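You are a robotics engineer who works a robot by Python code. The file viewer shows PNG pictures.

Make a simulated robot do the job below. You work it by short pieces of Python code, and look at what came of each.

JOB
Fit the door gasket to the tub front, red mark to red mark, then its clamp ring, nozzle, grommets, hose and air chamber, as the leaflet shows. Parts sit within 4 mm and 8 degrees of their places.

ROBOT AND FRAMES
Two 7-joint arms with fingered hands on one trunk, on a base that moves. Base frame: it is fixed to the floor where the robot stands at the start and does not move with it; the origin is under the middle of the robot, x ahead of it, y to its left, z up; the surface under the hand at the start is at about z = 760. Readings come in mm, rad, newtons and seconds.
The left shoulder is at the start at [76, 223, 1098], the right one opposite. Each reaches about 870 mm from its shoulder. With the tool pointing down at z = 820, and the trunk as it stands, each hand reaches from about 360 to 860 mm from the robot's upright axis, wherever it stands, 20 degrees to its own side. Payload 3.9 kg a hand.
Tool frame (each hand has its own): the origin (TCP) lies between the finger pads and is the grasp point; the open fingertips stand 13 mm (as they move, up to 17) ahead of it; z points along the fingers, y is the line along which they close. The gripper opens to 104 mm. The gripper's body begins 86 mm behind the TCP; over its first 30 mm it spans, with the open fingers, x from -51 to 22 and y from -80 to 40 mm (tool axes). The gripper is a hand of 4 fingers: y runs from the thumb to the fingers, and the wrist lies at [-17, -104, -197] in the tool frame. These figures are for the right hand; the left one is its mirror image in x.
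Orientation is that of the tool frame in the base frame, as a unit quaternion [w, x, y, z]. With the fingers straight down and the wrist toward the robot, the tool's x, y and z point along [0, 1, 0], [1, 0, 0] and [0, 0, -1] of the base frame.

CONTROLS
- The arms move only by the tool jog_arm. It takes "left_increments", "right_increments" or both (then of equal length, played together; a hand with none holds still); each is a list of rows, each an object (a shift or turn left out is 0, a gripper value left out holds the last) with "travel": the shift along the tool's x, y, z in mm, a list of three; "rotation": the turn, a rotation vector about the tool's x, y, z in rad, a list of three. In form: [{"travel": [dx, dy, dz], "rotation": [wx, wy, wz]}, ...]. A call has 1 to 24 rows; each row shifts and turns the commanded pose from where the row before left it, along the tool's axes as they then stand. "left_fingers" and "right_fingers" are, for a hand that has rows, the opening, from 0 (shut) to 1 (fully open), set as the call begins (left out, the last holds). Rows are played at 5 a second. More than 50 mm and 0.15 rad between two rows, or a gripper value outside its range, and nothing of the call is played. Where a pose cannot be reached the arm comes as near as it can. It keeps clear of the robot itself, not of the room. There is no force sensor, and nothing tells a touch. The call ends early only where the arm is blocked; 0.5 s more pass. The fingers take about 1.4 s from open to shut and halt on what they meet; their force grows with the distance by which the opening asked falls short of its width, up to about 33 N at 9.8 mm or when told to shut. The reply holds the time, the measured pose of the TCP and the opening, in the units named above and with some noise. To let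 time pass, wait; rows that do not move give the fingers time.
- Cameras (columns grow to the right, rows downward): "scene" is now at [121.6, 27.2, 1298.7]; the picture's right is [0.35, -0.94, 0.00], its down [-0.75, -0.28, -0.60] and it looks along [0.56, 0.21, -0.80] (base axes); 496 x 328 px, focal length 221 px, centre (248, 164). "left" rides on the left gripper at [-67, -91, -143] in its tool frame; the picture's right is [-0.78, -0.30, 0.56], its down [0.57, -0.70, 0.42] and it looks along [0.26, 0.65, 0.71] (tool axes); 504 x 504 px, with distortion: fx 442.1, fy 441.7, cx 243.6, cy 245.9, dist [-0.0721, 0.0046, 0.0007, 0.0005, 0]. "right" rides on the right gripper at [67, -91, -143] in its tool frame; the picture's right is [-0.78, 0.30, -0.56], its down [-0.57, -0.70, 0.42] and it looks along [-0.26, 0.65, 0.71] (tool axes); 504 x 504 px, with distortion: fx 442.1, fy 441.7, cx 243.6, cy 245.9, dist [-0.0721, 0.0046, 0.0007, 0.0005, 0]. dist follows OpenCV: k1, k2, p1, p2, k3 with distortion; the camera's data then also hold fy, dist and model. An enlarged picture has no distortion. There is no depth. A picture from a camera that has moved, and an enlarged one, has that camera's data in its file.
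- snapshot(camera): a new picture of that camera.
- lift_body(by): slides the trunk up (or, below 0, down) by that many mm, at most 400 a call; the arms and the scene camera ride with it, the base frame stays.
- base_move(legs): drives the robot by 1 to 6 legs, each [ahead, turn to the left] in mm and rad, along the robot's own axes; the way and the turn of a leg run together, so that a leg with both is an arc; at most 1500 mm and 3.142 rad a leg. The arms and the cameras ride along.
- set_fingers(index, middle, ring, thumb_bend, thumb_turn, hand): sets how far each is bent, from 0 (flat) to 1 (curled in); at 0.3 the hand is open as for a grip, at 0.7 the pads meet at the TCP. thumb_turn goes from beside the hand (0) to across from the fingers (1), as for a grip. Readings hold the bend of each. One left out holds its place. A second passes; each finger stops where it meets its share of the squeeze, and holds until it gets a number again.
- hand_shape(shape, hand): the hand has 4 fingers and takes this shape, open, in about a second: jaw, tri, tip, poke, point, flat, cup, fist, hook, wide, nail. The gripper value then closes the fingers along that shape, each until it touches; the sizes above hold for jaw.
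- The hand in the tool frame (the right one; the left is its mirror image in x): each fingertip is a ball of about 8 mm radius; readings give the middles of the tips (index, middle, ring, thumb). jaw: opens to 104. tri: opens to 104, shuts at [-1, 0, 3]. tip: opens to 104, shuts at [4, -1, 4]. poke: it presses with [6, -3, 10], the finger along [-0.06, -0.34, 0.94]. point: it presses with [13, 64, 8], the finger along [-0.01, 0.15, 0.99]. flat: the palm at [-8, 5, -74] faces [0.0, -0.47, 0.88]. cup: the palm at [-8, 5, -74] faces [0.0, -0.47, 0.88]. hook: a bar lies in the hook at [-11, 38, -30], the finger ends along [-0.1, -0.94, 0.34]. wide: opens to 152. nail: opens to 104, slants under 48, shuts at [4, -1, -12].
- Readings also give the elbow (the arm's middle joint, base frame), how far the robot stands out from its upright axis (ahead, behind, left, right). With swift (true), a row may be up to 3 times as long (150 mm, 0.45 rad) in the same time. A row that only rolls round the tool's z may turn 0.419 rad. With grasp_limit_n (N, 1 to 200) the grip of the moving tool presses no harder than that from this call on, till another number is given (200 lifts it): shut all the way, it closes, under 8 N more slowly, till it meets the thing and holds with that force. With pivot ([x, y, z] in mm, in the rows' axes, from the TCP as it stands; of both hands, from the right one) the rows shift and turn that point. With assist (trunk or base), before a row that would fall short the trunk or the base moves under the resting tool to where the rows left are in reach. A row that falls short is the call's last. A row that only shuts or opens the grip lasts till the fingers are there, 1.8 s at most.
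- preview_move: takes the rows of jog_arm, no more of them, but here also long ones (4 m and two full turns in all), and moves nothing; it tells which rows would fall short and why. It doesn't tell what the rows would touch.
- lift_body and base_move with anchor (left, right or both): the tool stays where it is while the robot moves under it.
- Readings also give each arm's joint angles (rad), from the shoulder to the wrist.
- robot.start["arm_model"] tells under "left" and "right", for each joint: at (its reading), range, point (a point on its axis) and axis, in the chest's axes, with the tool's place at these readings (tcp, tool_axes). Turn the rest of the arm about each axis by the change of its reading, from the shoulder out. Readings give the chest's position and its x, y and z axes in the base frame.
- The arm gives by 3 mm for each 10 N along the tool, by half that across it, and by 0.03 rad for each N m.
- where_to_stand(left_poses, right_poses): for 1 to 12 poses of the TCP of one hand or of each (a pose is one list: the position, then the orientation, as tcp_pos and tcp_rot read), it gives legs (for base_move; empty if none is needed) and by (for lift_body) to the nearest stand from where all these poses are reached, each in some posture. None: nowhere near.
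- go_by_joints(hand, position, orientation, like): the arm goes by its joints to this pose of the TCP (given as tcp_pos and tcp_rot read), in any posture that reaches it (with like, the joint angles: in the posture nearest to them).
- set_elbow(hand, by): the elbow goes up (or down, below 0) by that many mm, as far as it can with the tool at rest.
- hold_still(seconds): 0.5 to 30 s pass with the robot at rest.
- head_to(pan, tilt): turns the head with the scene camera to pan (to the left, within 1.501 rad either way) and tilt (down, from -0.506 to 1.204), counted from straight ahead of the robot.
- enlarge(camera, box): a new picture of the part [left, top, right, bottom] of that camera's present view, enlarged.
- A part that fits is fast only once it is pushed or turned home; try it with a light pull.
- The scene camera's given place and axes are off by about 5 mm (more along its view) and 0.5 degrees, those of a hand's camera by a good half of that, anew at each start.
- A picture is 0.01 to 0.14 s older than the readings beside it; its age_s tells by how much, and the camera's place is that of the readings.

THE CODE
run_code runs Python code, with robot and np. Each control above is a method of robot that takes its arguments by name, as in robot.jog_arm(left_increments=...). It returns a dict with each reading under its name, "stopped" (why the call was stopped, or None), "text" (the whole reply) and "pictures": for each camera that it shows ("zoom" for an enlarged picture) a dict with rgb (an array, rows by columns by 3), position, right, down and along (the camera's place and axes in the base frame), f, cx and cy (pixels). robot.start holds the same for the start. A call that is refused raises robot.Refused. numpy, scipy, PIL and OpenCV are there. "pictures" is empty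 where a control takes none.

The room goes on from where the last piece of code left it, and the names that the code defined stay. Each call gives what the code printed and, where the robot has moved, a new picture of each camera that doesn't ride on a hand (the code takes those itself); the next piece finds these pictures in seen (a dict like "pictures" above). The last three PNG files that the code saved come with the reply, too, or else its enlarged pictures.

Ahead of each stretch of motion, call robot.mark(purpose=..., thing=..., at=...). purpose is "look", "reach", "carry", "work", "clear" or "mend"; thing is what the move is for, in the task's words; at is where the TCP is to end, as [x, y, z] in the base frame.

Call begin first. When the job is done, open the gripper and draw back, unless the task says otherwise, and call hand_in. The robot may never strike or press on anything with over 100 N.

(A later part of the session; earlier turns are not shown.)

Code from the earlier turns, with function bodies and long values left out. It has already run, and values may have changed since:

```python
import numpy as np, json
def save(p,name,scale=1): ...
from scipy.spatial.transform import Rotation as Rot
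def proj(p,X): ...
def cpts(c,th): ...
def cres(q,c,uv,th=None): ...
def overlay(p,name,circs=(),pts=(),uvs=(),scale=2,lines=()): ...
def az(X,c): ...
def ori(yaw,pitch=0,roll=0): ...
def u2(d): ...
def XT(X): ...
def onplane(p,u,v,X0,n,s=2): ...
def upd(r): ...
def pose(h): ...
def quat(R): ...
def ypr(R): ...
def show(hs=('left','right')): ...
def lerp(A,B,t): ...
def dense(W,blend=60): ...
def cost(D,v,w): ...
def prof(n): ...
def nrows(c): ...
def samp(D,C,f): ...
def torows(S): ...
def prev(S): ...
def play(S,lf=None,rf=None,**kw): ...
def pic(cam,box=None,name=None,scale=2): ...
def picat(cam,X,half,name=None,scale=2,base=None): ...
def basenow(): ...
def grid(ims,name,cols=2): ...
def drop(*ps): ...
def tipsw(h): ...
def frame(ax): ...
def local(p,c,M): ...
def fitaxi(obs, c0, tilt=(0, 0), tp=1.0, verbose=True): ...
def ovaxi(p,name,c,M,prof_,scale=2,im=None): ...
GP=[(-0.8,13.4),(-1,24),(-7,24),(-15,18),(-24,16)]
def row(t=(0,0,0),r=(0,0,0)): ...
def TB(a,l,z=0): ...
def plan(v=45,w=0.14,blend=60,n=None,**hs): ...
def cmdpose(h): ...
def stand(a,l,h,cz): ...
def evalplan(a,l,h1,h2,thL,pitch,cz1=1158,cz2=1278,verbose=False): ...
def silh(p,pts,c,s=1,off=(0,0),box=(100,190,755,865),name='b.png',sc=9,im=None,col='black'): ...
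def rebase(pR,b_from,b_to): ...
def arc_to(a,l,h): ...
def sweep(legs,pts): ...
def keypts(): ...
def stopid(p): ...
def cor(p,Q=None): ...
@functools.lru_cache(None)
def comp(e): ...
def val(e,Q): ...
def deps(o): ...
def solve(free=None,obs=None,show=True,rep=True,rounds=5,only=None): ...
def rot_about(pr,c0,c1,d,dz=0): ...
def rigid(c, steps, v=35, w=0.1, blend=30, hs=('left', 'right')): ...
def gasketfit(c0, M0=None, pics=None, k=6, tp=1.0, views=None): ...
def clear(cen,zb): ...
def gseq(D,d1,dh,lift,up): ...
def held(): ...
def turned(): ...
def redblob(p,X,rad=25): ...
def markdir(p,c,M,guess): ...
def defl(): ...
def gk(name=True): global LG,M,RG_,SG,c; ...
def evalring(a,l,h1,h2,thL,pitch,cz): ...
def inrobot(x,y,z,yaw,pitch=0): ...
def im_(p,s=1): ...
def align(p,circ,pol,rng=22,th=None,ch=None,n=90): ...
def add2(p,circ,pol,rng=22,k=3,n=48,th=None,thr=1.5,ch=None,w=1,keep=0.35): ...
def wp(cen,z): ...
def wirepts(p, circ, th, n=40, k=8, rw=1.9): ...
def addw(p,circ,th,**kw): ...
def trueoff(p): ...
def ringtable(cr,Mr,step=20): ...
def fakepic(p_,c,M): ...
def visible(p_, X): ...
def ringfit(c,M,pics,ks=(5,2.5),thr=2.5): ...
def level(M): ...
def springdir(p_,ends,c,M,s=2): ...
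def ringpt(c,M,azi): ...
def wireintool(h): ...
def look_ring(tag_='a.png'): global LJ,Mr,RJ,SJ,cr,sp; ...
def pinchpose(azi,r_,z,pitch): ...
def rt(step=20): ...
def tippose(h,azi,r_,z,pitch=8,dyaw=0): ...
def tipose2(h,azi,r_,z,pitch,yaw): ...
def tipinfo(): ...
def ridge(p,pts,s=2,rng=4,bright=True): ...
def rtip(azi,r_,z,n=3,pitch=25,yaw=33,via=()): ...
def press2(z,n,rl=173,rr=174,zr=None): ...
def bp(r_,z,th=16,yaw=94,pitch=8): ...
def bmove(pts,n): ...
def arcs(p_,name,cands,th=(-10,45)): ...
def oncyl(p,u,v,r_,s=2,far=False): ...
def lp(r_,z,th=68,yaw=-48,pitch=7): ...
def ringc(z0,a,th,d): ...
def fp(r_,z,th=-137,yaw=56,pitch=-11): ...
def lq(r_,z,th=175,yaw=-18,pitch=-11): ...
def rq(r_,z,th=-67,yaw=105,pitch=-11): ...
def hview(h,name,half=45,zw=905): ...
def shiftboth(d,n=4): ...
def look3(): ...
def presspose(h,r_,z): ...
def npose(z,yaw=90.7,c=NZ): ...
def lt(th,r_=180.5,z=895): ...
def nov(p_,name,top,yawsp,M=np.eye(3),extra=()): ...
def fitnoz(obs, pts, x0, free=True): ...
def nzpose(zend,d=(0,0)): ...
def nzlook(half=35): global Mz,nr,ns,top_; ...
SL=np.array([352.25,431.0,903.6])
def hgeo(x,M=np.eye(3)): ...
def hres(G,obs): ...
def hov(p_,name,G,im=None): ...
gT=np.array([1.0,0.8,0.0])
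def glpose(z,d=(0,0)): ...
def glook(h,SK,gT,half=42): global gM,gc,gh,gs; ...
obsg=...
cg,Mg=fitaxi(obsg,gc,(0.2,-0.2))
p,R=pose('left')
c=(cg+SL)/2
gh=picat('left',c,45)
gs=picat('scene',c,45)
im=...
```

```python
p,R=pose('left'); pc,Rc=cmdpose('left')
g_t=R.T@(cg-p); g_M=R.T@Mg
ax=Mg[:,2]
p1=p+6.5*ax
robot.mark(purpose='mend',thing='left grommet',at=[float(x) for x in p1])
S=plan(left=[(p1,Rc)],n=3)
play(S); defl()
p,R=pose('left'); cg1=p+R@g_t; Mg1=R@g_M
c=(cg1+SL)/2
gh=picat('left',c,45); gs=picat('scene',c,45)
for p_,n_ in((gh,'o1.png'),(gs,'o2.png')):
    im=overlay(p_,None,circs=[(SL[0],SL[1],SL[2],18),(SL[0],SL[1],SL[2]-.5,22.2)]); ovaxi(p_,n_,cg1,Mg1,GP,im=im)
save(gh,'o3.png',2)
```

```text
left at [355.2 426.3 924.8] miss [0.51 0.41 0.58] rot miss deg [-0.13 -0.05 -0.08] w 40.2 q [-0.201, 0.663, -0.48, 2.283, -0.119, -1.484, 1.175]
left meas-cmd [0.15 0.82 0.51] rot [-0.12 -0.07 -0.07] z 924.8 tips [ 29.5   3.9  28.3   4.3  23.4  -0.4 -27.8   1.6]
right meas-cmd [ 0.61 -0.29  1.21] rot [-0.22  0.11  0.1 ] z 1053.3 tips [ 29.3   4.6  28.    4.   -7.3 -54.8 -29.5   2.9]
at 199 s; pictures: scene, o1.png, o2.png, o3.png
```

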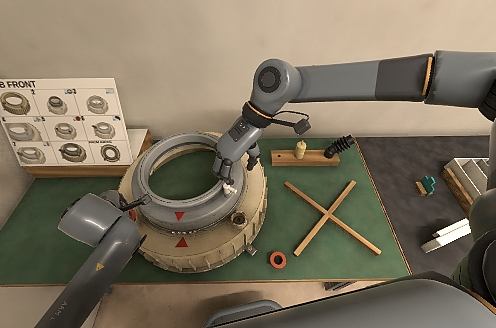

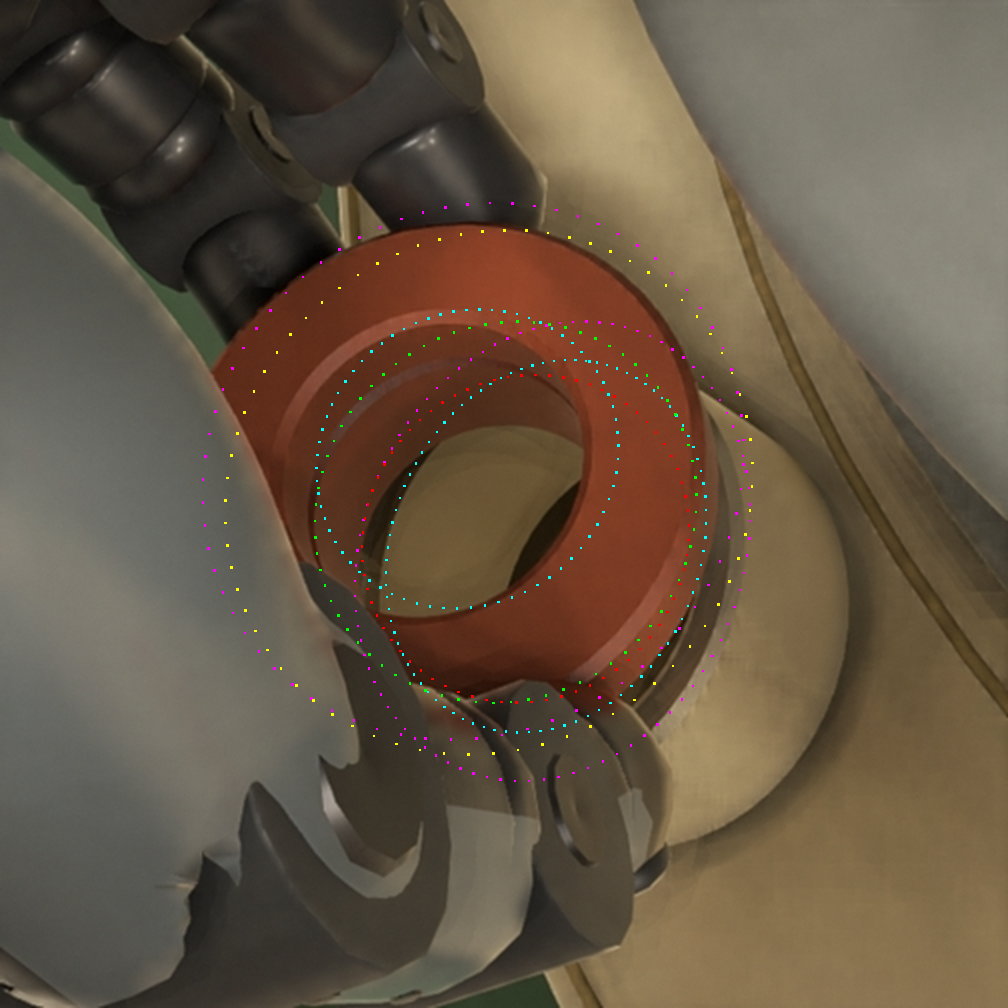

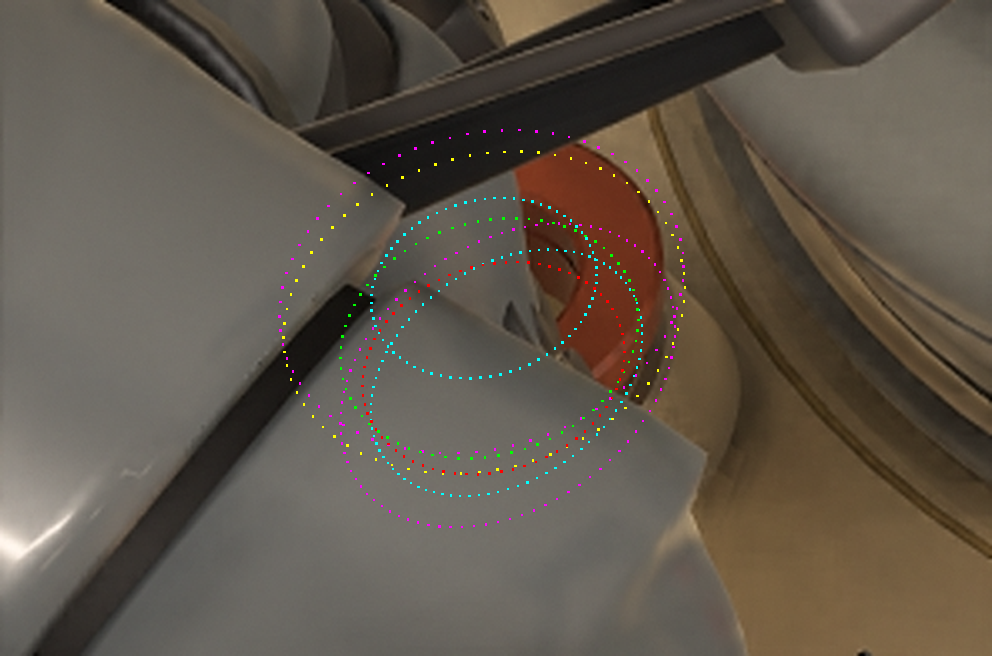

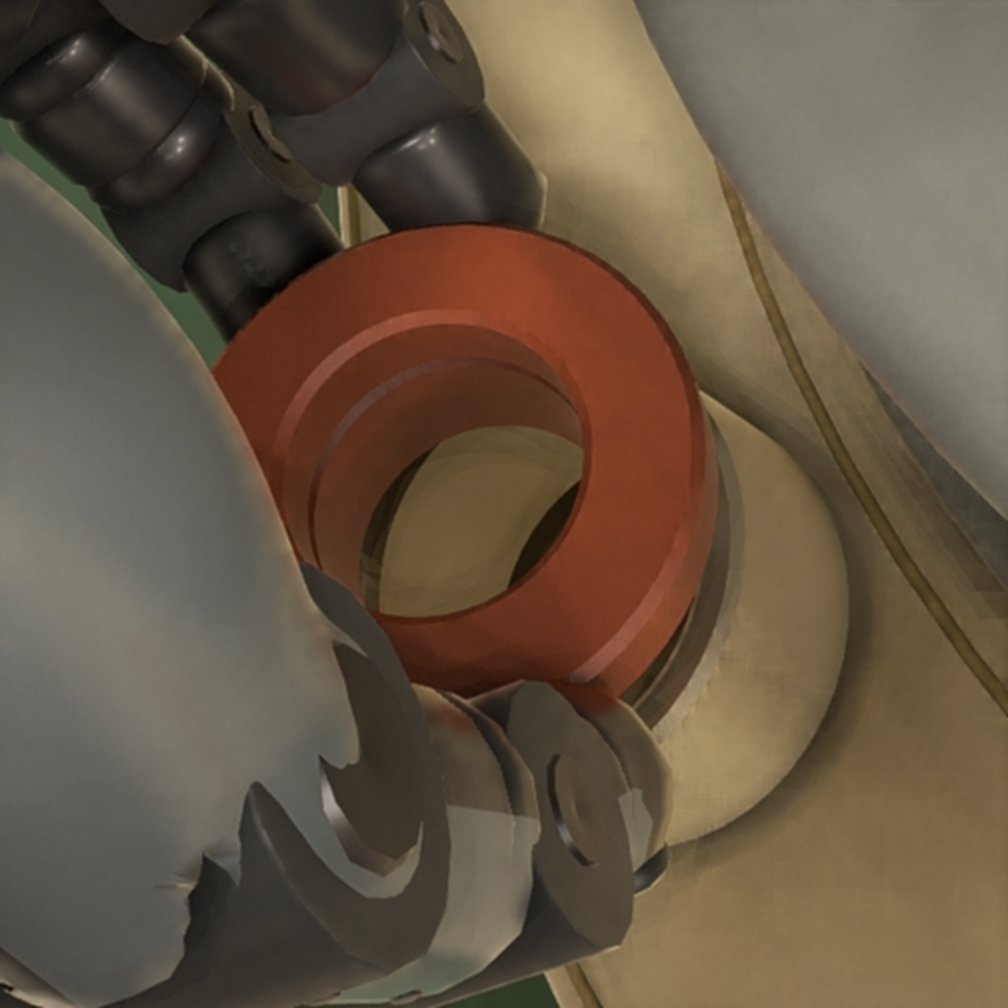

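```python
obs=[(gh,-1,24,[(270,297),(330,257),(400,233),(470,225),(540,235),(600,262),(655,308),(705,440),(700,520),(665,595),(620,650),(590,678)],2),
     (gh,-7,24,[(718,480),(710,550),(680,620),(640,678)],2),
     (gh,-0.8,13.4,[(287,440),(320,385),(380,340),(450,323),(510,335),(560,370),(583,420),(582,480),(555,545),(500,595),(440,615),(390,617)],2),
     (gs,-1,24,[(580,145),(620,168),(650,205),(663,260)],2)]
cg1,Mg1=fitaxi(obs,cg1,tilt=(0.15,-0.25),tp=10)
print('tilt',np.degrees(np.arccos(Mg1[2,2])),np.degrees(np.arctan2(Mg1[1,2],Mg1[0,2])))
obs2=obs+[(gh,-24,13.4,[(365,530),(400,475),(435,445),(490,426),(540,429),(583,447)],2)]
cg2,Mg2=fitaxi(obs2,cg1,tilt=(0.15,-0.25),tp=10)
print('tilt',np.degrees(np.arccos(Mg2[2,2])),np.degrees(np.arctan2(Mg2[1,2],Mg2[0,2])))
im=overlay(gh,None,circs=[(SL[0],SL[1],SL[2],18),(SL[0],SL[1],SL[2]-.5,22.2)]); ovaxi(gh,'o1.png',cg2,Mg2,[(-0.8,13.4),(-1,24),(-7,24),(-24,13.4)],im=im)
z1=picat('left',SL+np.r_[20*u2(-70)[:2],0],16,'o2.png'); overlay(z1,'o2.png',circs=[(SL[0],SL[1],SL[2],18),(SL[0],SL[1],SL[2]-.5,22.2)])
z2=picat('left',SL+np.r_[18*u2(120)[:2],0],16,'o3.png'); overlay(z2,'o3.png',circs=[(SL[0],SL[1],SL[2],18),(SL[0],SL[1],SL[2]-.5,22.2)])
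```

```text
centre [354.01 423.85 933.13] tilt deg x,y [ 14.72 -10.58] rms 0.35
tilt 17.86477649849843 -35.40701269989914
centre [354.13 425.48 930.79] tilt deg x,y [ 13.1  -13.62] rms 0.42
tilt 18.57377047202436 -46.16393587606938
at 199 s; pictures: o1.png, o2.png, o3.png
```

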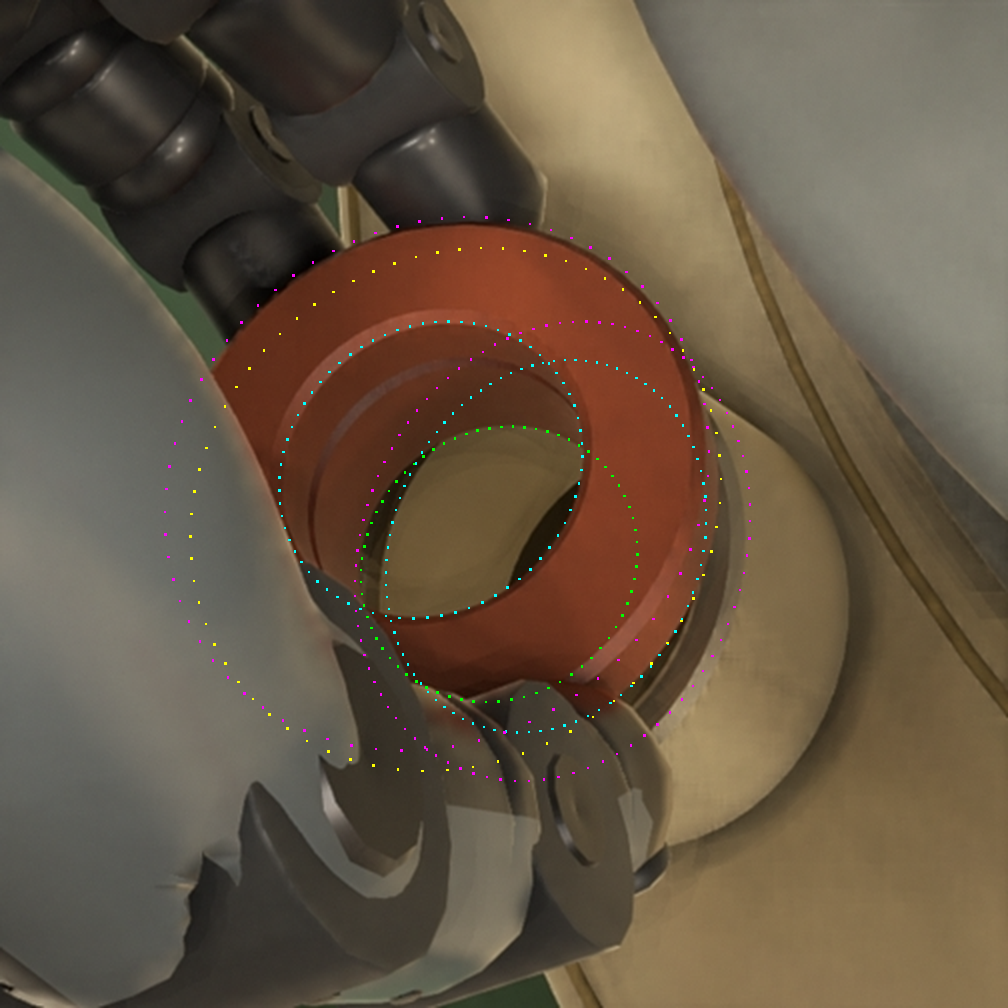

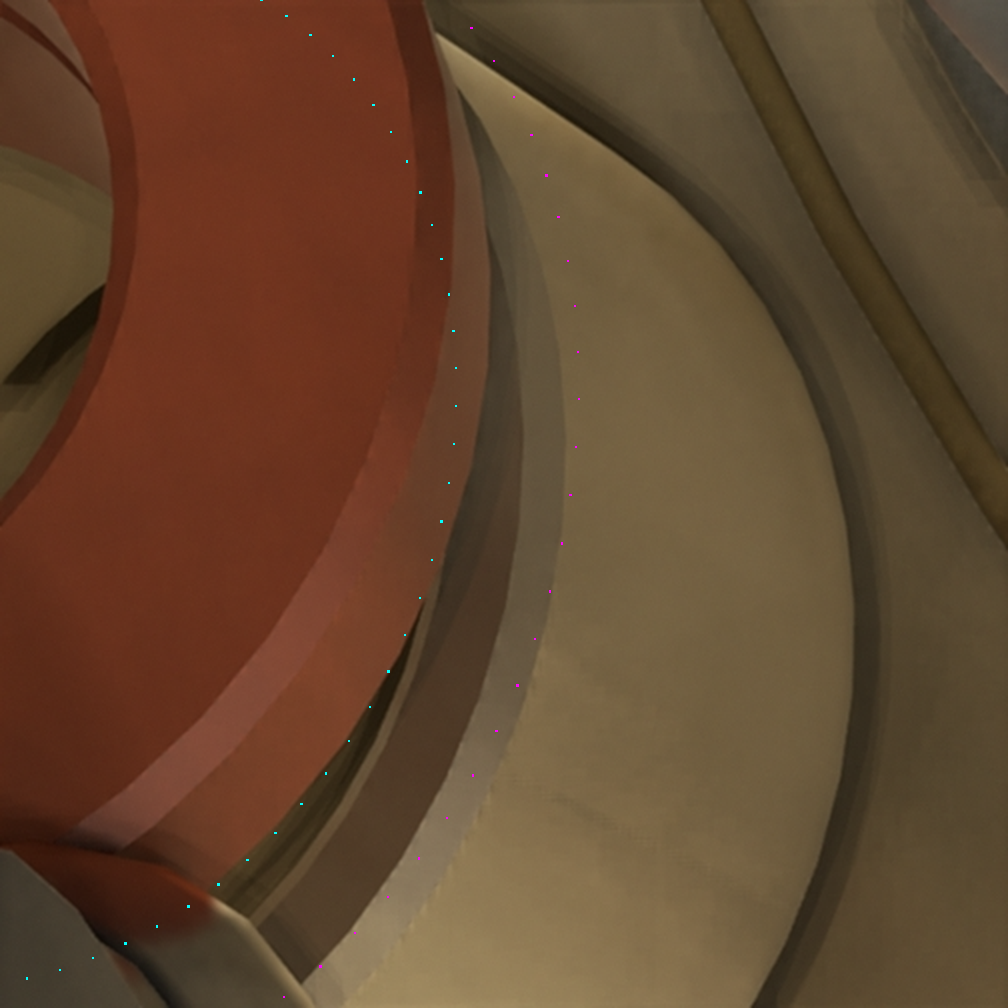

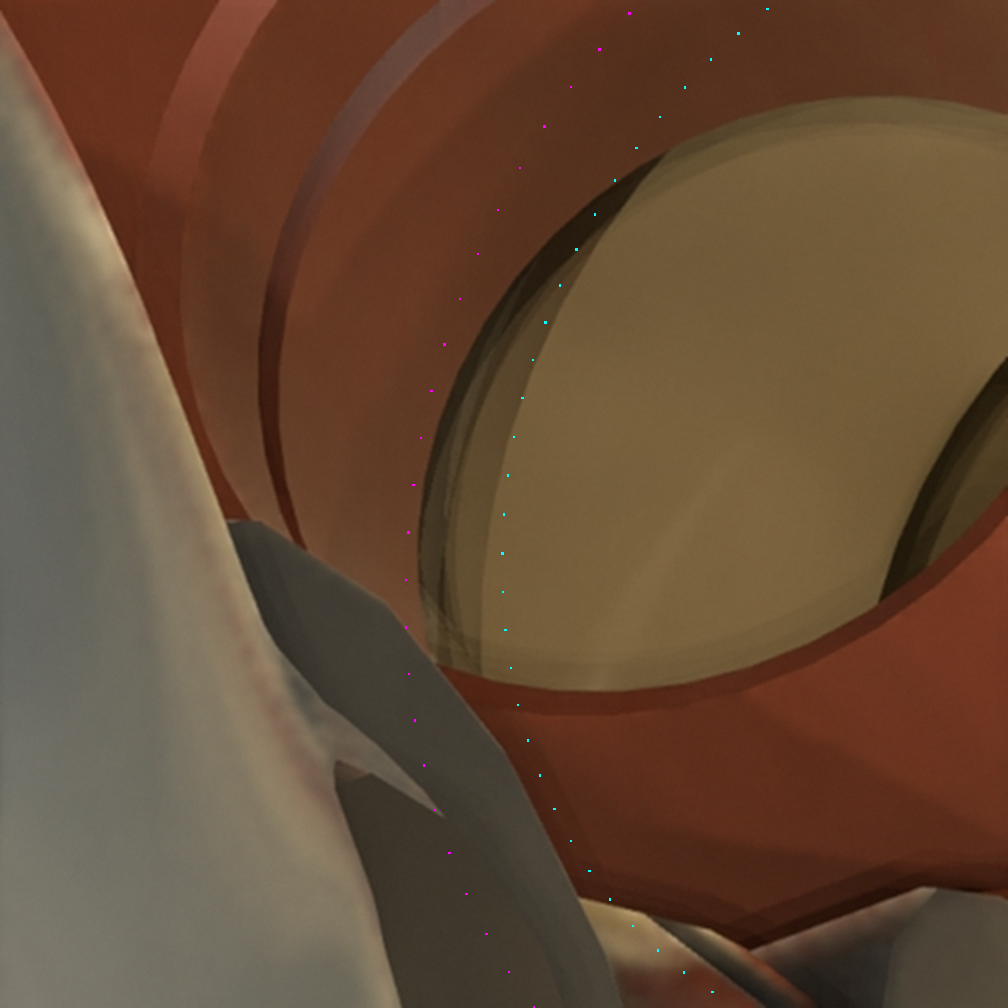

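```python
p,R=pose('left'); pc,Rc=cmdpose('left')
axg=np.array([np.sin(np.radians(18.3))*np.cos(np.radians(-48)),np.sin(np.radians(18.3))*np.sin(np.radians(-48)),np.cos(np.radians(18.3))])
E=np.array([348.65,432.35,906.0]); top=E+24.5*axg
g_t=R.T@(top-p); g_M=R.T@frame(axg); e_t=R.T@(E-p)
print('top in tool',g_t)
E1=np.array([353.0,430.1,902.5])
rv=np.cross(axg,[0,0,1]); rv=rv/np.linalg.norm(rv)*np.radians(18.3)
W=[]
W.append((E1-R@e_t,R))
for f in (0.33,0.66,1.0):
    Rn=Rot.from_rotvec(rv*f).as_matrix()@R; En=E1+np.array([-0.4,0.5,-1.0])*f
    W.append((En-Rn@e_t,Rn))
print(W[-1][0],ypr(W[-1][1]))
S=plan(left=W,v=6,w=0.06,blend=1)
r=prev(S)
```

```text
top in tool [ 1.34 -0.52 -4.46]
[354.9  429.27 922.14] [ 55.22   4.4  -17.94]
9 rows: every row is in reach
left fingertips at the last pose, as now bent (base frame): [[379.0, 448.0, 919.0], [363.0, 458.0, 913.0], [343.0, 465.0, 911.0], [339.0, 407.0, 922.0]]
at 199 s; pictures: scene
```

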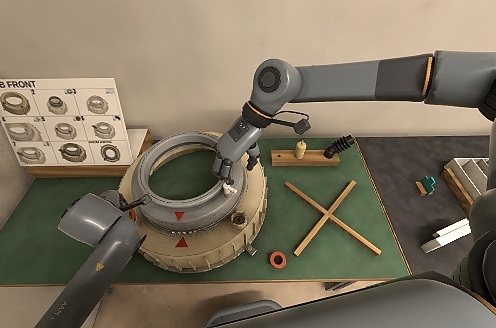

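```python
robot.mark(purpose='mend',thing='left grommet',at=[float(x) for x in W[-1][0]])
play(S); defl()
p,R=pose('left'); cg1=p+R@g_t; Mg1=R@g_M
c=(cg1+SL)/2
gh=picat('left',c,45); gs=picat('scene',c,45)
for p_,n_ in((gh,'o1.png'),(gs,'o2.png')):
    im=overlay(p_,None,circs=[(SL[0],SL[1],SL[2],18),(SL[0],SL[1],SL[2]-.5,22.2)]); ovaxi(p_,n_,cg1,Mg1,[(-0.8,13.4),(-1,24),(-7,24),(-24,13.4)],im=im)
save(gh,'o3.png',2); print(cg1)
```

```text
left at [356.4 429.4 923.7] miss [1.5  0.13 1.56] rot miss deg [ 0.12 -0.02 -0.2 ] w 39.8 q [-0.365, 0.656, -0.274, 2.32, 0.141, -1.178, 1.159]
left meas-cmd [ 1.84 -0.48  1.97] rot [ 0.11 -0.04 -0.21] z 923.7 tips [ 28.4   3.1  27.5   4.2  21.8   0.  -29.2   2.9]
right meas-cmd [ 1.11 -1.49  1.31] rot [-0.21  0.11 -0.05] z 1053.4 tips [ 29.3   4.6  28.    4.   -7.3 -54.8 -29.5   2.9]
[354.1  430.73 927.57]
at 201 s; pictures: scene, o1.png, o2.png, o3.png
```

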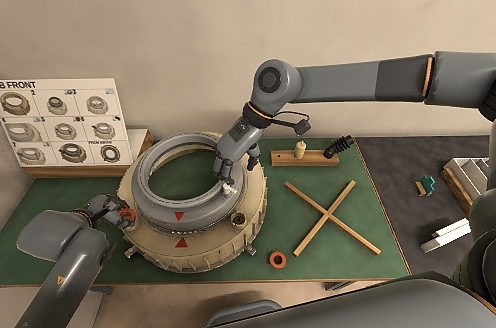

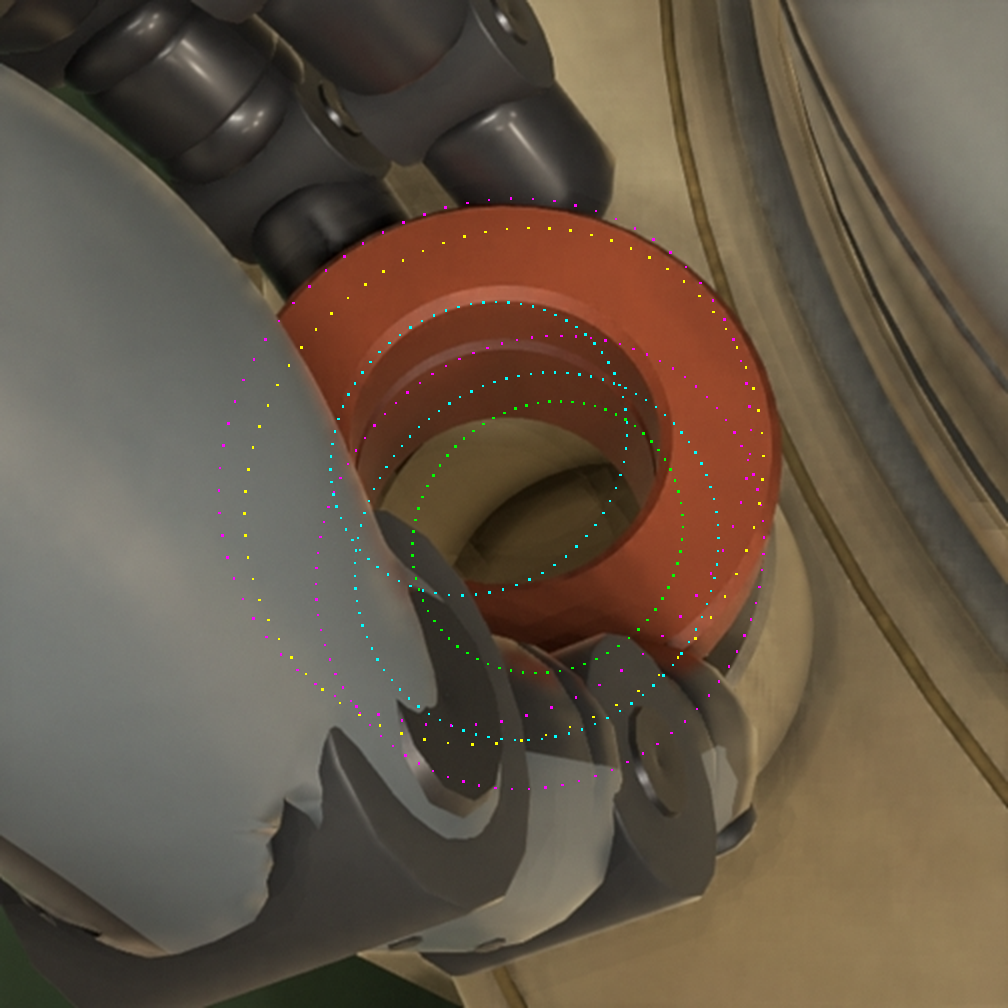

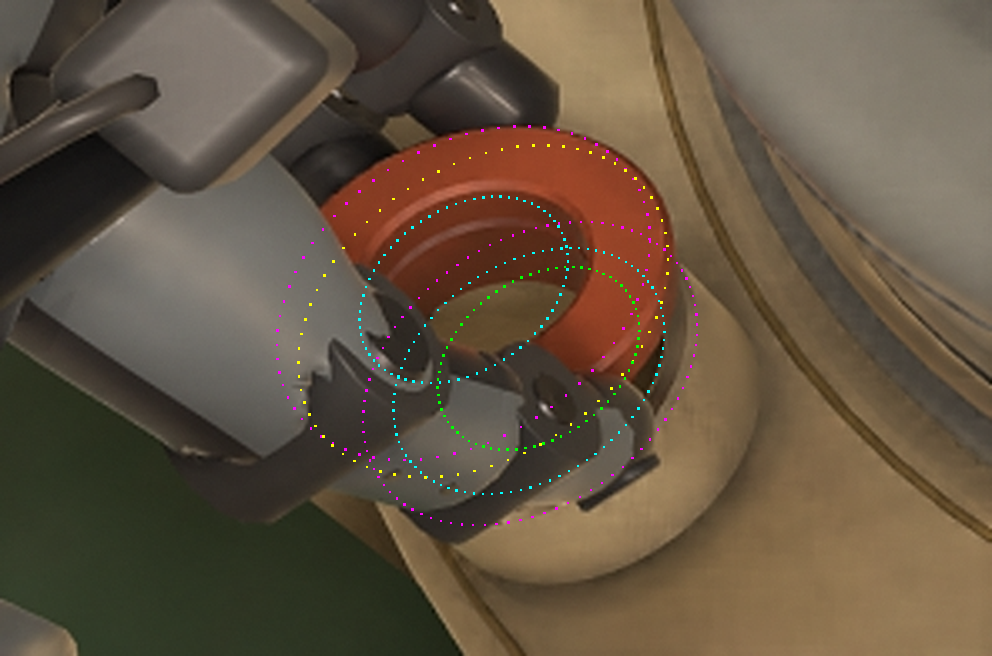

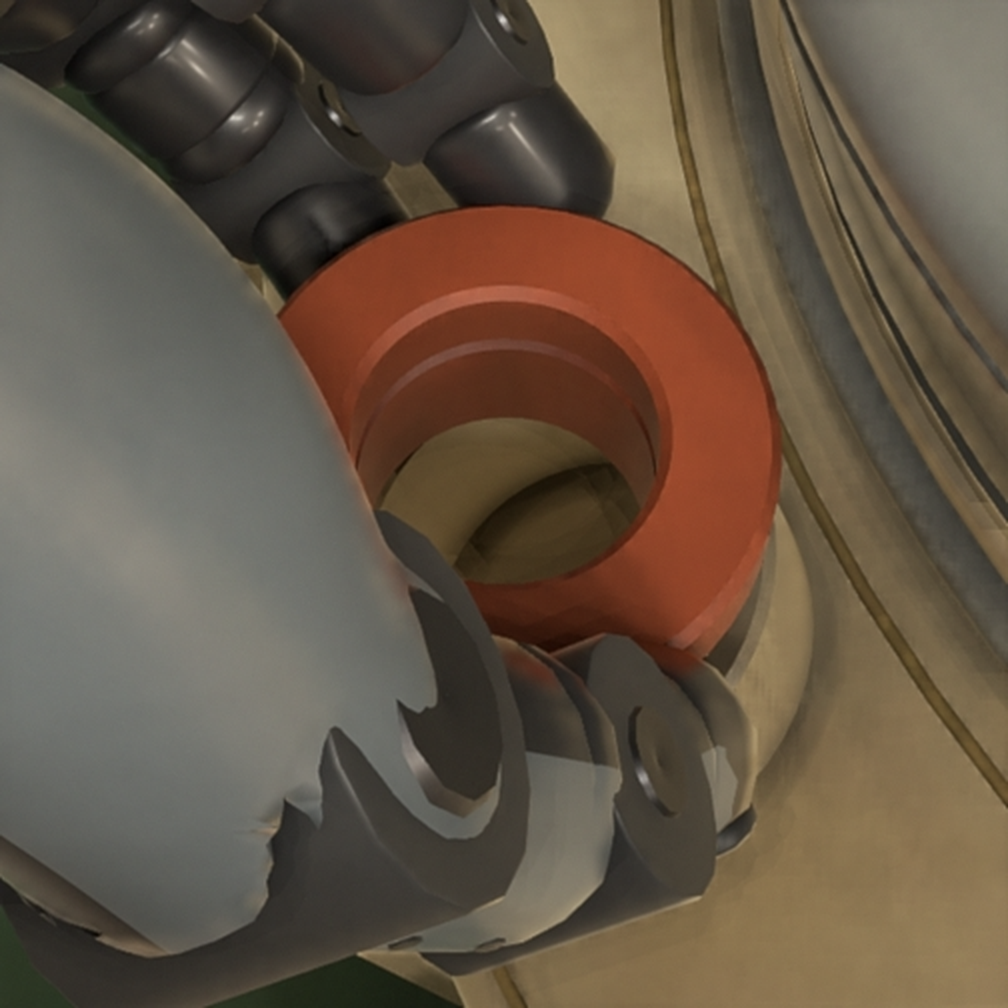

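```python
obs=[(gh,-1,24,[(280,315),(330,265),(400,224),(500,205),(600,219),(680,262),(740,325),(772,390),(782,450),(773,520),(750,575),(715,622),(685,648)],2),
     (gh,-0.8,13.4,[(355,420),(385,362),(440,317),(510,301),(580,318),(630,360),(658,420),(657,480),(630,540),(570,577),(510,585)],2),
     (gh,-24,13.4,[(400,468),(450,428),(510,418),(560,428),(610,462),(635,500)],2),
     (gs,-1,24,[(325,203),(390,155),(460,131),(530,126),(600,142),(650,182),(673,240)],2),
     (gs,-24,13.4,[(440,305),(480,285),(520,281),(565,290)],2)]
cg2,Mg2=fitaxi(obs,cg1,tilt=(0.15,-0.25),tp=10)
print('tilt',np.degrees(np.arccos(Mg2[2,2])),np.degrees(np.arctan2(Mg2[1,2],Mg2[0,2])))
print('end centre',cg2-24.5*Mg2[:,2]-SL)
for p_,n_ in((gh,'o1.png'),(gs,'o2.png')):
    im=overlay(p_,None,circs=[(SL[0],SL[1],SL[2],18),(SL[0],SL[1],SL[2]-.5,22.2)]); ovaxi(p_,n_,cg2,Mg2,[(-0.8,13.4),(-1,24),(-7,24),(-24,13.4)],im=im)
gr=picat('right',SL+[0,0,10],45,'o3.png')
print(tipsw('left'))
```

```text
centre [355.22 427.7  929.89] tilt deg x,y [ 11.43 -11.01] rms 0.44
tilt 15.672804003859433 -43.88911347186647
end centre [-1.8   1.28  2.7 ]
[[380.82 446.87 921.54]
 [364.12 456.78 914.22]
 [344.83 463.17 912.79]
 [340.56 404.7  923.23]]
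at 201 s; pictures: o1.png, o2.png, o3.png
```

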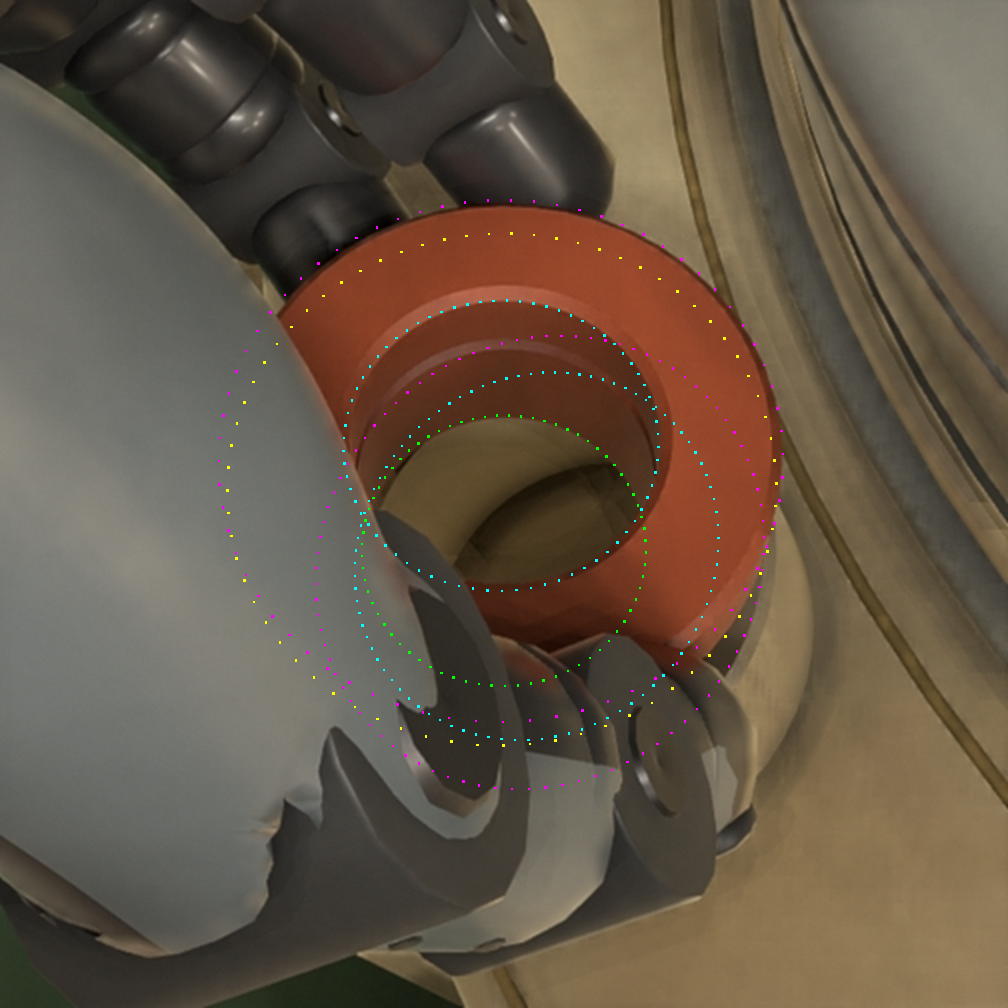

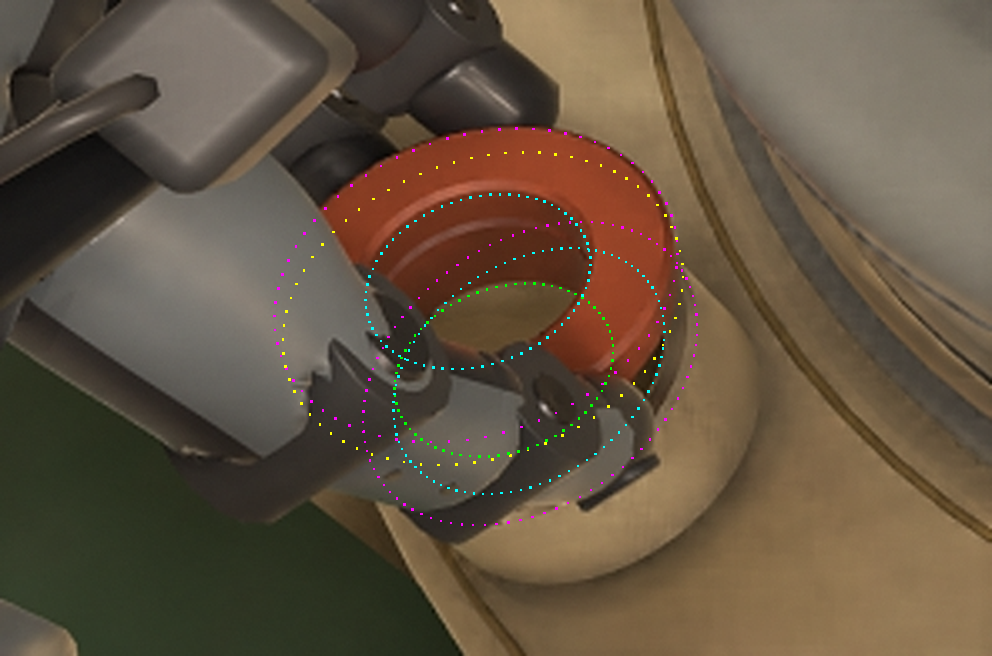

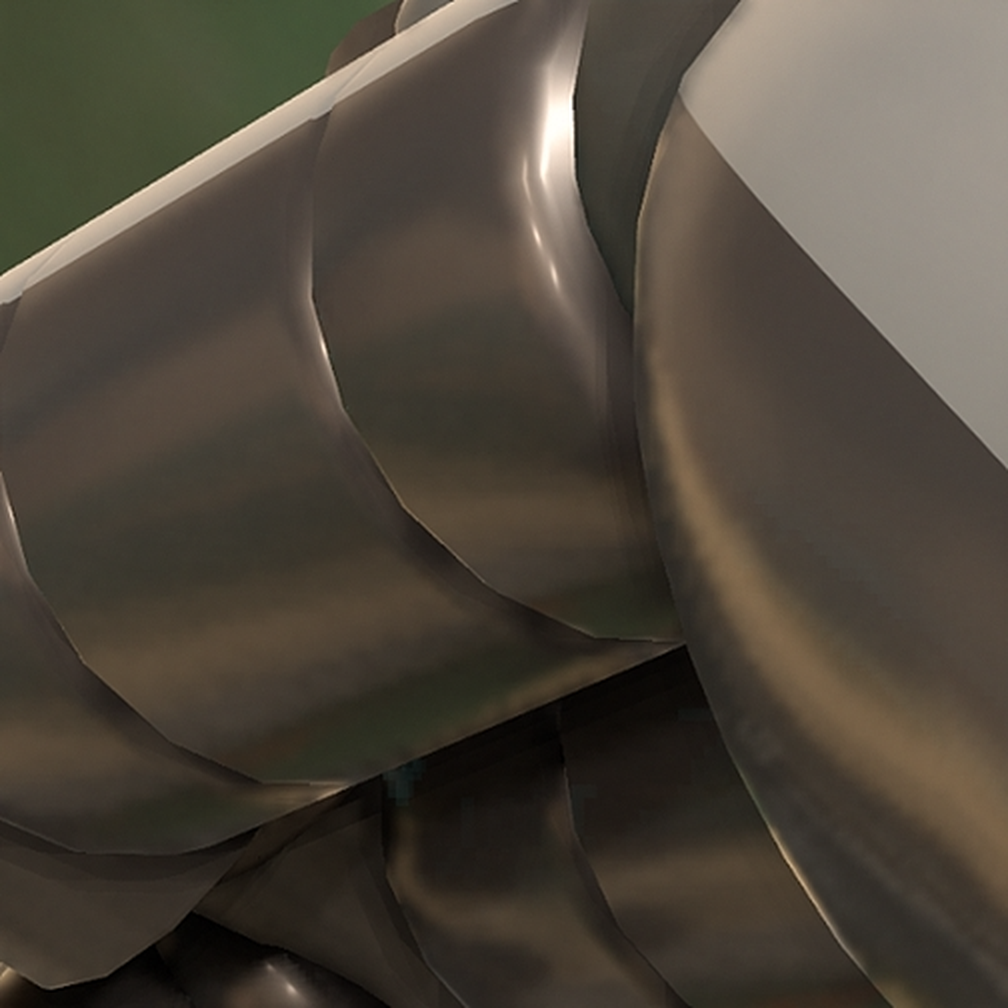

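```python
for p_ in (gh,gs):
    q=cor(p_); d=SL-q['position']; print(q['position'],np.linalg.norm(d),d/np.linalg.norm(d))
```

```text
[ 327.15  350.59 1087.76] 202.51046359301208 [ 0.12  0.4  -0.91]
[ 207.47   36.48 1490.52] 721.8634670347409 [ 0.2   0.55 -0.81]
at 201 s; pictures: none, as the robot has not moved
```

```python
from scipy.ndimage import map_coordinates, gaussian_filter
def edgepts(p,c,M,h,r,ths,rng=5,mode='red'):
    q=local(p,c,M); im=p['rgb'].astype(float)
    g=(im[...,0]-im[...,1])/(im.sum(2)+30) if mode=='red' else im.mean(2)
    g=gaussian_filter(g,0.7); out=[]; st=[]
    for th in np.radians(ths):
        a=proj(q,cpts((0,0,h,r),np.array([th,th+1e-3]))); t=a[1]-a[0]; t/=np.linalg.norm(t); n=np.array([-t[1],t[0]])
        d=np.arange(-rng,rng+.01,.1); v=0
        for k in(-1.5,0,1.5):
            X=a[0]+k*t+d[:,None]*n-0.5; v=v+map_coordinates(g,[X[:,1],X[:,0]],order=3,mode='nearest')
        gr_=np.abs(np.gradient(v)); i=np.argmax(gr_); out.append(a[0]+d[i]*n); st.append(gr_[i])
    return np.array(out)
def thof(p,c,M,h,r,uv): return np.degrees(cres(local(p,c,M),(0,0,h,r),np.array(uv,float)/2)[1])
print(thof(gh,cg2,Mg2,-1,24,[(290,305),(500,205),(772,390),(778,500)]))
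print(thof(gh,cg2,Mg2,-7,24,[(770,540),(715,645)]))
print(thof(gh,cg2,Mg2,-.8,13.4,[(635,530),(480,583)]))
print(thof(gh,cg2,Mg2,-24,13.4,[(385,495),(632,495)]))
```

```text
[ 92.23  37.96 318.68 294.12]
[291.56 265.96]
[271.17 210.05]
[103.01 329.79]
at 201 s; pictures: none, as the robot has not moved
```

```python
e1=edgepts(gh,cg2,Mg2,-1,24,np.arange(-55,92,6)); e2=edgepts(gh,cg2,Mg2,-7,24,np.arange(266,290,4)); e3=edgepts(gh,cg2,Mg2,-.8,13.4,np.arange(212,270,5)); e4=edgepts(gh,cg2,Mg2,-24,13.4,np.arange(-28,100,6))
overlay(gh,'o1.png',uvs=[e1,e2,e3,e4])
for rf,rb,hb in[(24,13.4,-24),(23.5,13.4,-24),(24,13.8,-24),(24,14,-24),(23.5,13.6,-24),(24,14,-22),(24,14,-26)]:
    print(rf,rb,hb,end=' ')
    c_,M_=fitaxi([(gh,-1,rf,e1,1),(gh,-7,rf,e2,1),(gh,-.8,rb,e3,1),(gh,hb,rb,e4,1)],cg2,tilt=(0.2,-0.2),tp=30); print('   end',c_-24.5*M_[:,2]-SL)
```

```text
24 13.4 -24 centre [355.84 428.62 927.87] tilt deg x,y [ 12.09 -10.45] rms 0.14
   end [-1.46  1.97  0.7 ]
23.5 13.4 -24 centre [355.48 427.24 930.91] tilt deg x,y [ 12.61 -10.18] rms 0.17
   end [-2.03  0.47  3.76]
24 13.8 -24 centre [355.97 428.65 928.31] tilt deg x,y [13.24 -9.49] rms 0.19
   end [-1.82  1.58  1.18]
24 14 -24 centre [356.03 428.65 928.55] tilt deg x,y [13.8  -9.02] rms 0.22
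   end [-2.    1.38  1.44]
23.5 13.6 -24 centre [355.56 427.26 931.1 ] tilt deg x,y [13.19 -9.7 ] rms 0.19
   end [-2.21  0.28  3.97]
24 14 -22 centre [355.19 427.47 931.8 ] tilt deg x,y [14.93 -6.96] rms 0.27
   end [-3.33 -0.66  4.69]
24 14 -26 centre [356.65 429.61 925.94] tilt deg x,y [ 12.57 -10.68] rms 0.23
   end [-0.84  3.05 -1.17]
at 201 s; pictures: o1.png
```

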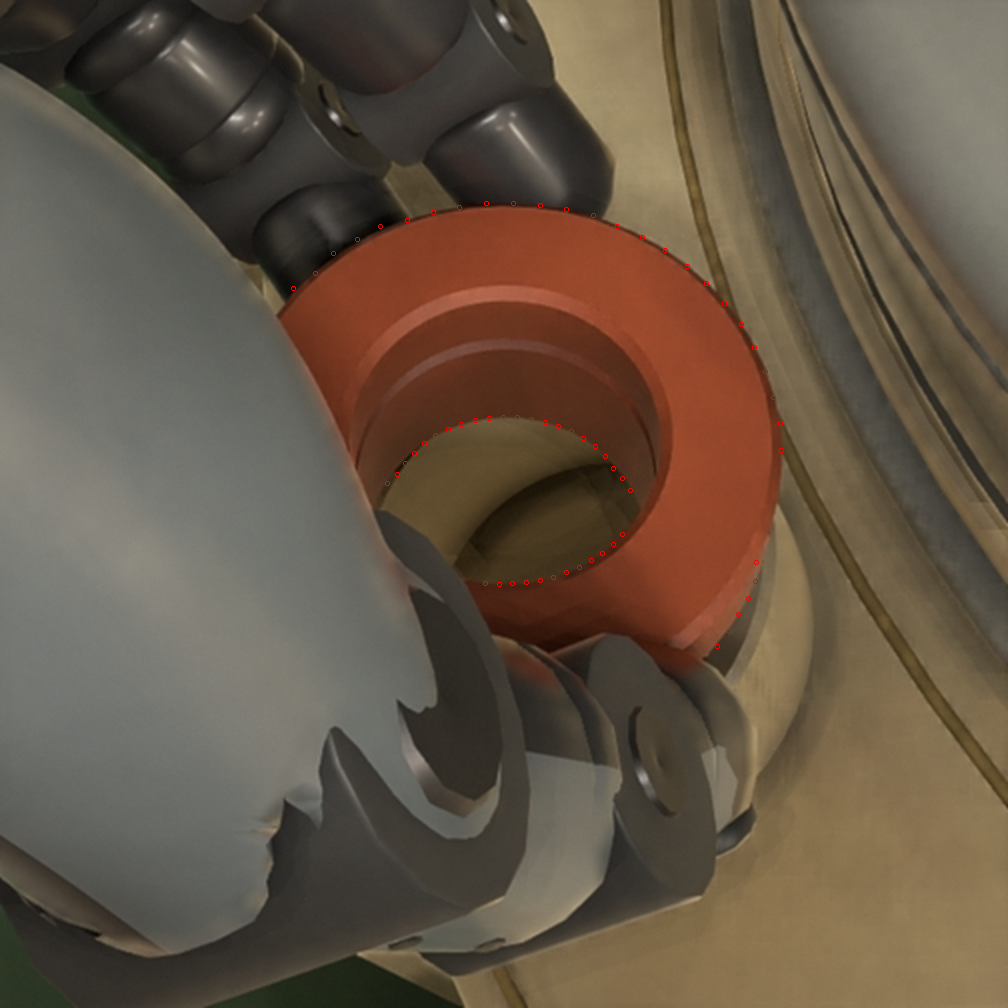

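```python
GPF=[(-0.8,13.4),(-1,24),(-7,24),(-24,13.4)]
def gfit(p_,c,M,cam='left',arcs=None,rng=5,name='o1.png',SK=None):
    # arcs: list of (h,r,[pixel pts at scale 2 for the ends and the middle])
    E=[]
    for h,r,uv in arcs:
        th=np.unwrap(np.radians(thof(p_,c,M,h,r,uv))); ths=np.degrees(np.linspace(th[0],th[-1],max(4,int(abs(np.degrees(th[-1]-th[0]))/6))))
        E.append((p_,h,r,edgepts(p_,c,M,h,r,ths,rng),1))
    c_,M_=fitaxi(E,c,tilt=(M[0,2]/M[2,2],M[1,2]/M[2,2]),tp=30)
    if SK is not None:
        print('end rel socket',c_-24.5*M_[:,2]-SK,'top rel',c_-SK)
        im=overlay(p_,None,uvs=[e[3] for e in E],circs=[(SK[0],SK[1],SK[2],18),(SK[0],SK[1],SK[2]-.5,22.2)]); ovaxi(p_,name,c_,M_,GPF,im=im)
    return c_,M_
pc,Rc=cmdpose('left')
p1=pc+np.array([-4.4,3.9,0.2]); R1=ori(56)
S=plan(left=[(p1,R1)],v=6,w=0.06,blend=1)
robot.mark(purpose='mend',thing='left grommet',at=[float(x) for x in p1])
play(S); defl()
cg1=np.array([350.8,433.0,928.1]); Mg1=np.eye(3)
c=(cg1+SL)/2
gh=picat('left',c,45)
im=overlay(gh,None,circs=[(SL[0],SL[1],SL[2],18),(SL[0],SL[1],SL[2]-.5,22.2)]); ovaxi(gh,'o1.png',cg1,Mg1,GPF,im=im)
save(gh,'o3.png',2)
```

```text
left at [351.4 434.  922.8] miss [1.24 0.22 0.87] rot miss deg [ 0.11 -0.03 -0.19] w 37.7 q [-0.216, 0.674, -0.463, 2.279, -0.113, -1.461, 1.171]
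left meas-cmd [1.27 0.14 0.23] rot [ 0.13 -0.03 -0.18] z 922.8 tips [ 26.9   3.9  26.    3.7  21.3   0.3 -29.2   2.9]
right meas-cmd [ 1.21 -1.69  1.31] rot [-0.21  0.11 -0.05] z 1053.4 tips [ 29.3   4.6  28.    4.   -7.3 -54.8 -29.5   2.9]
at 203 s; pictures: scene, o1.png, o3.png
```

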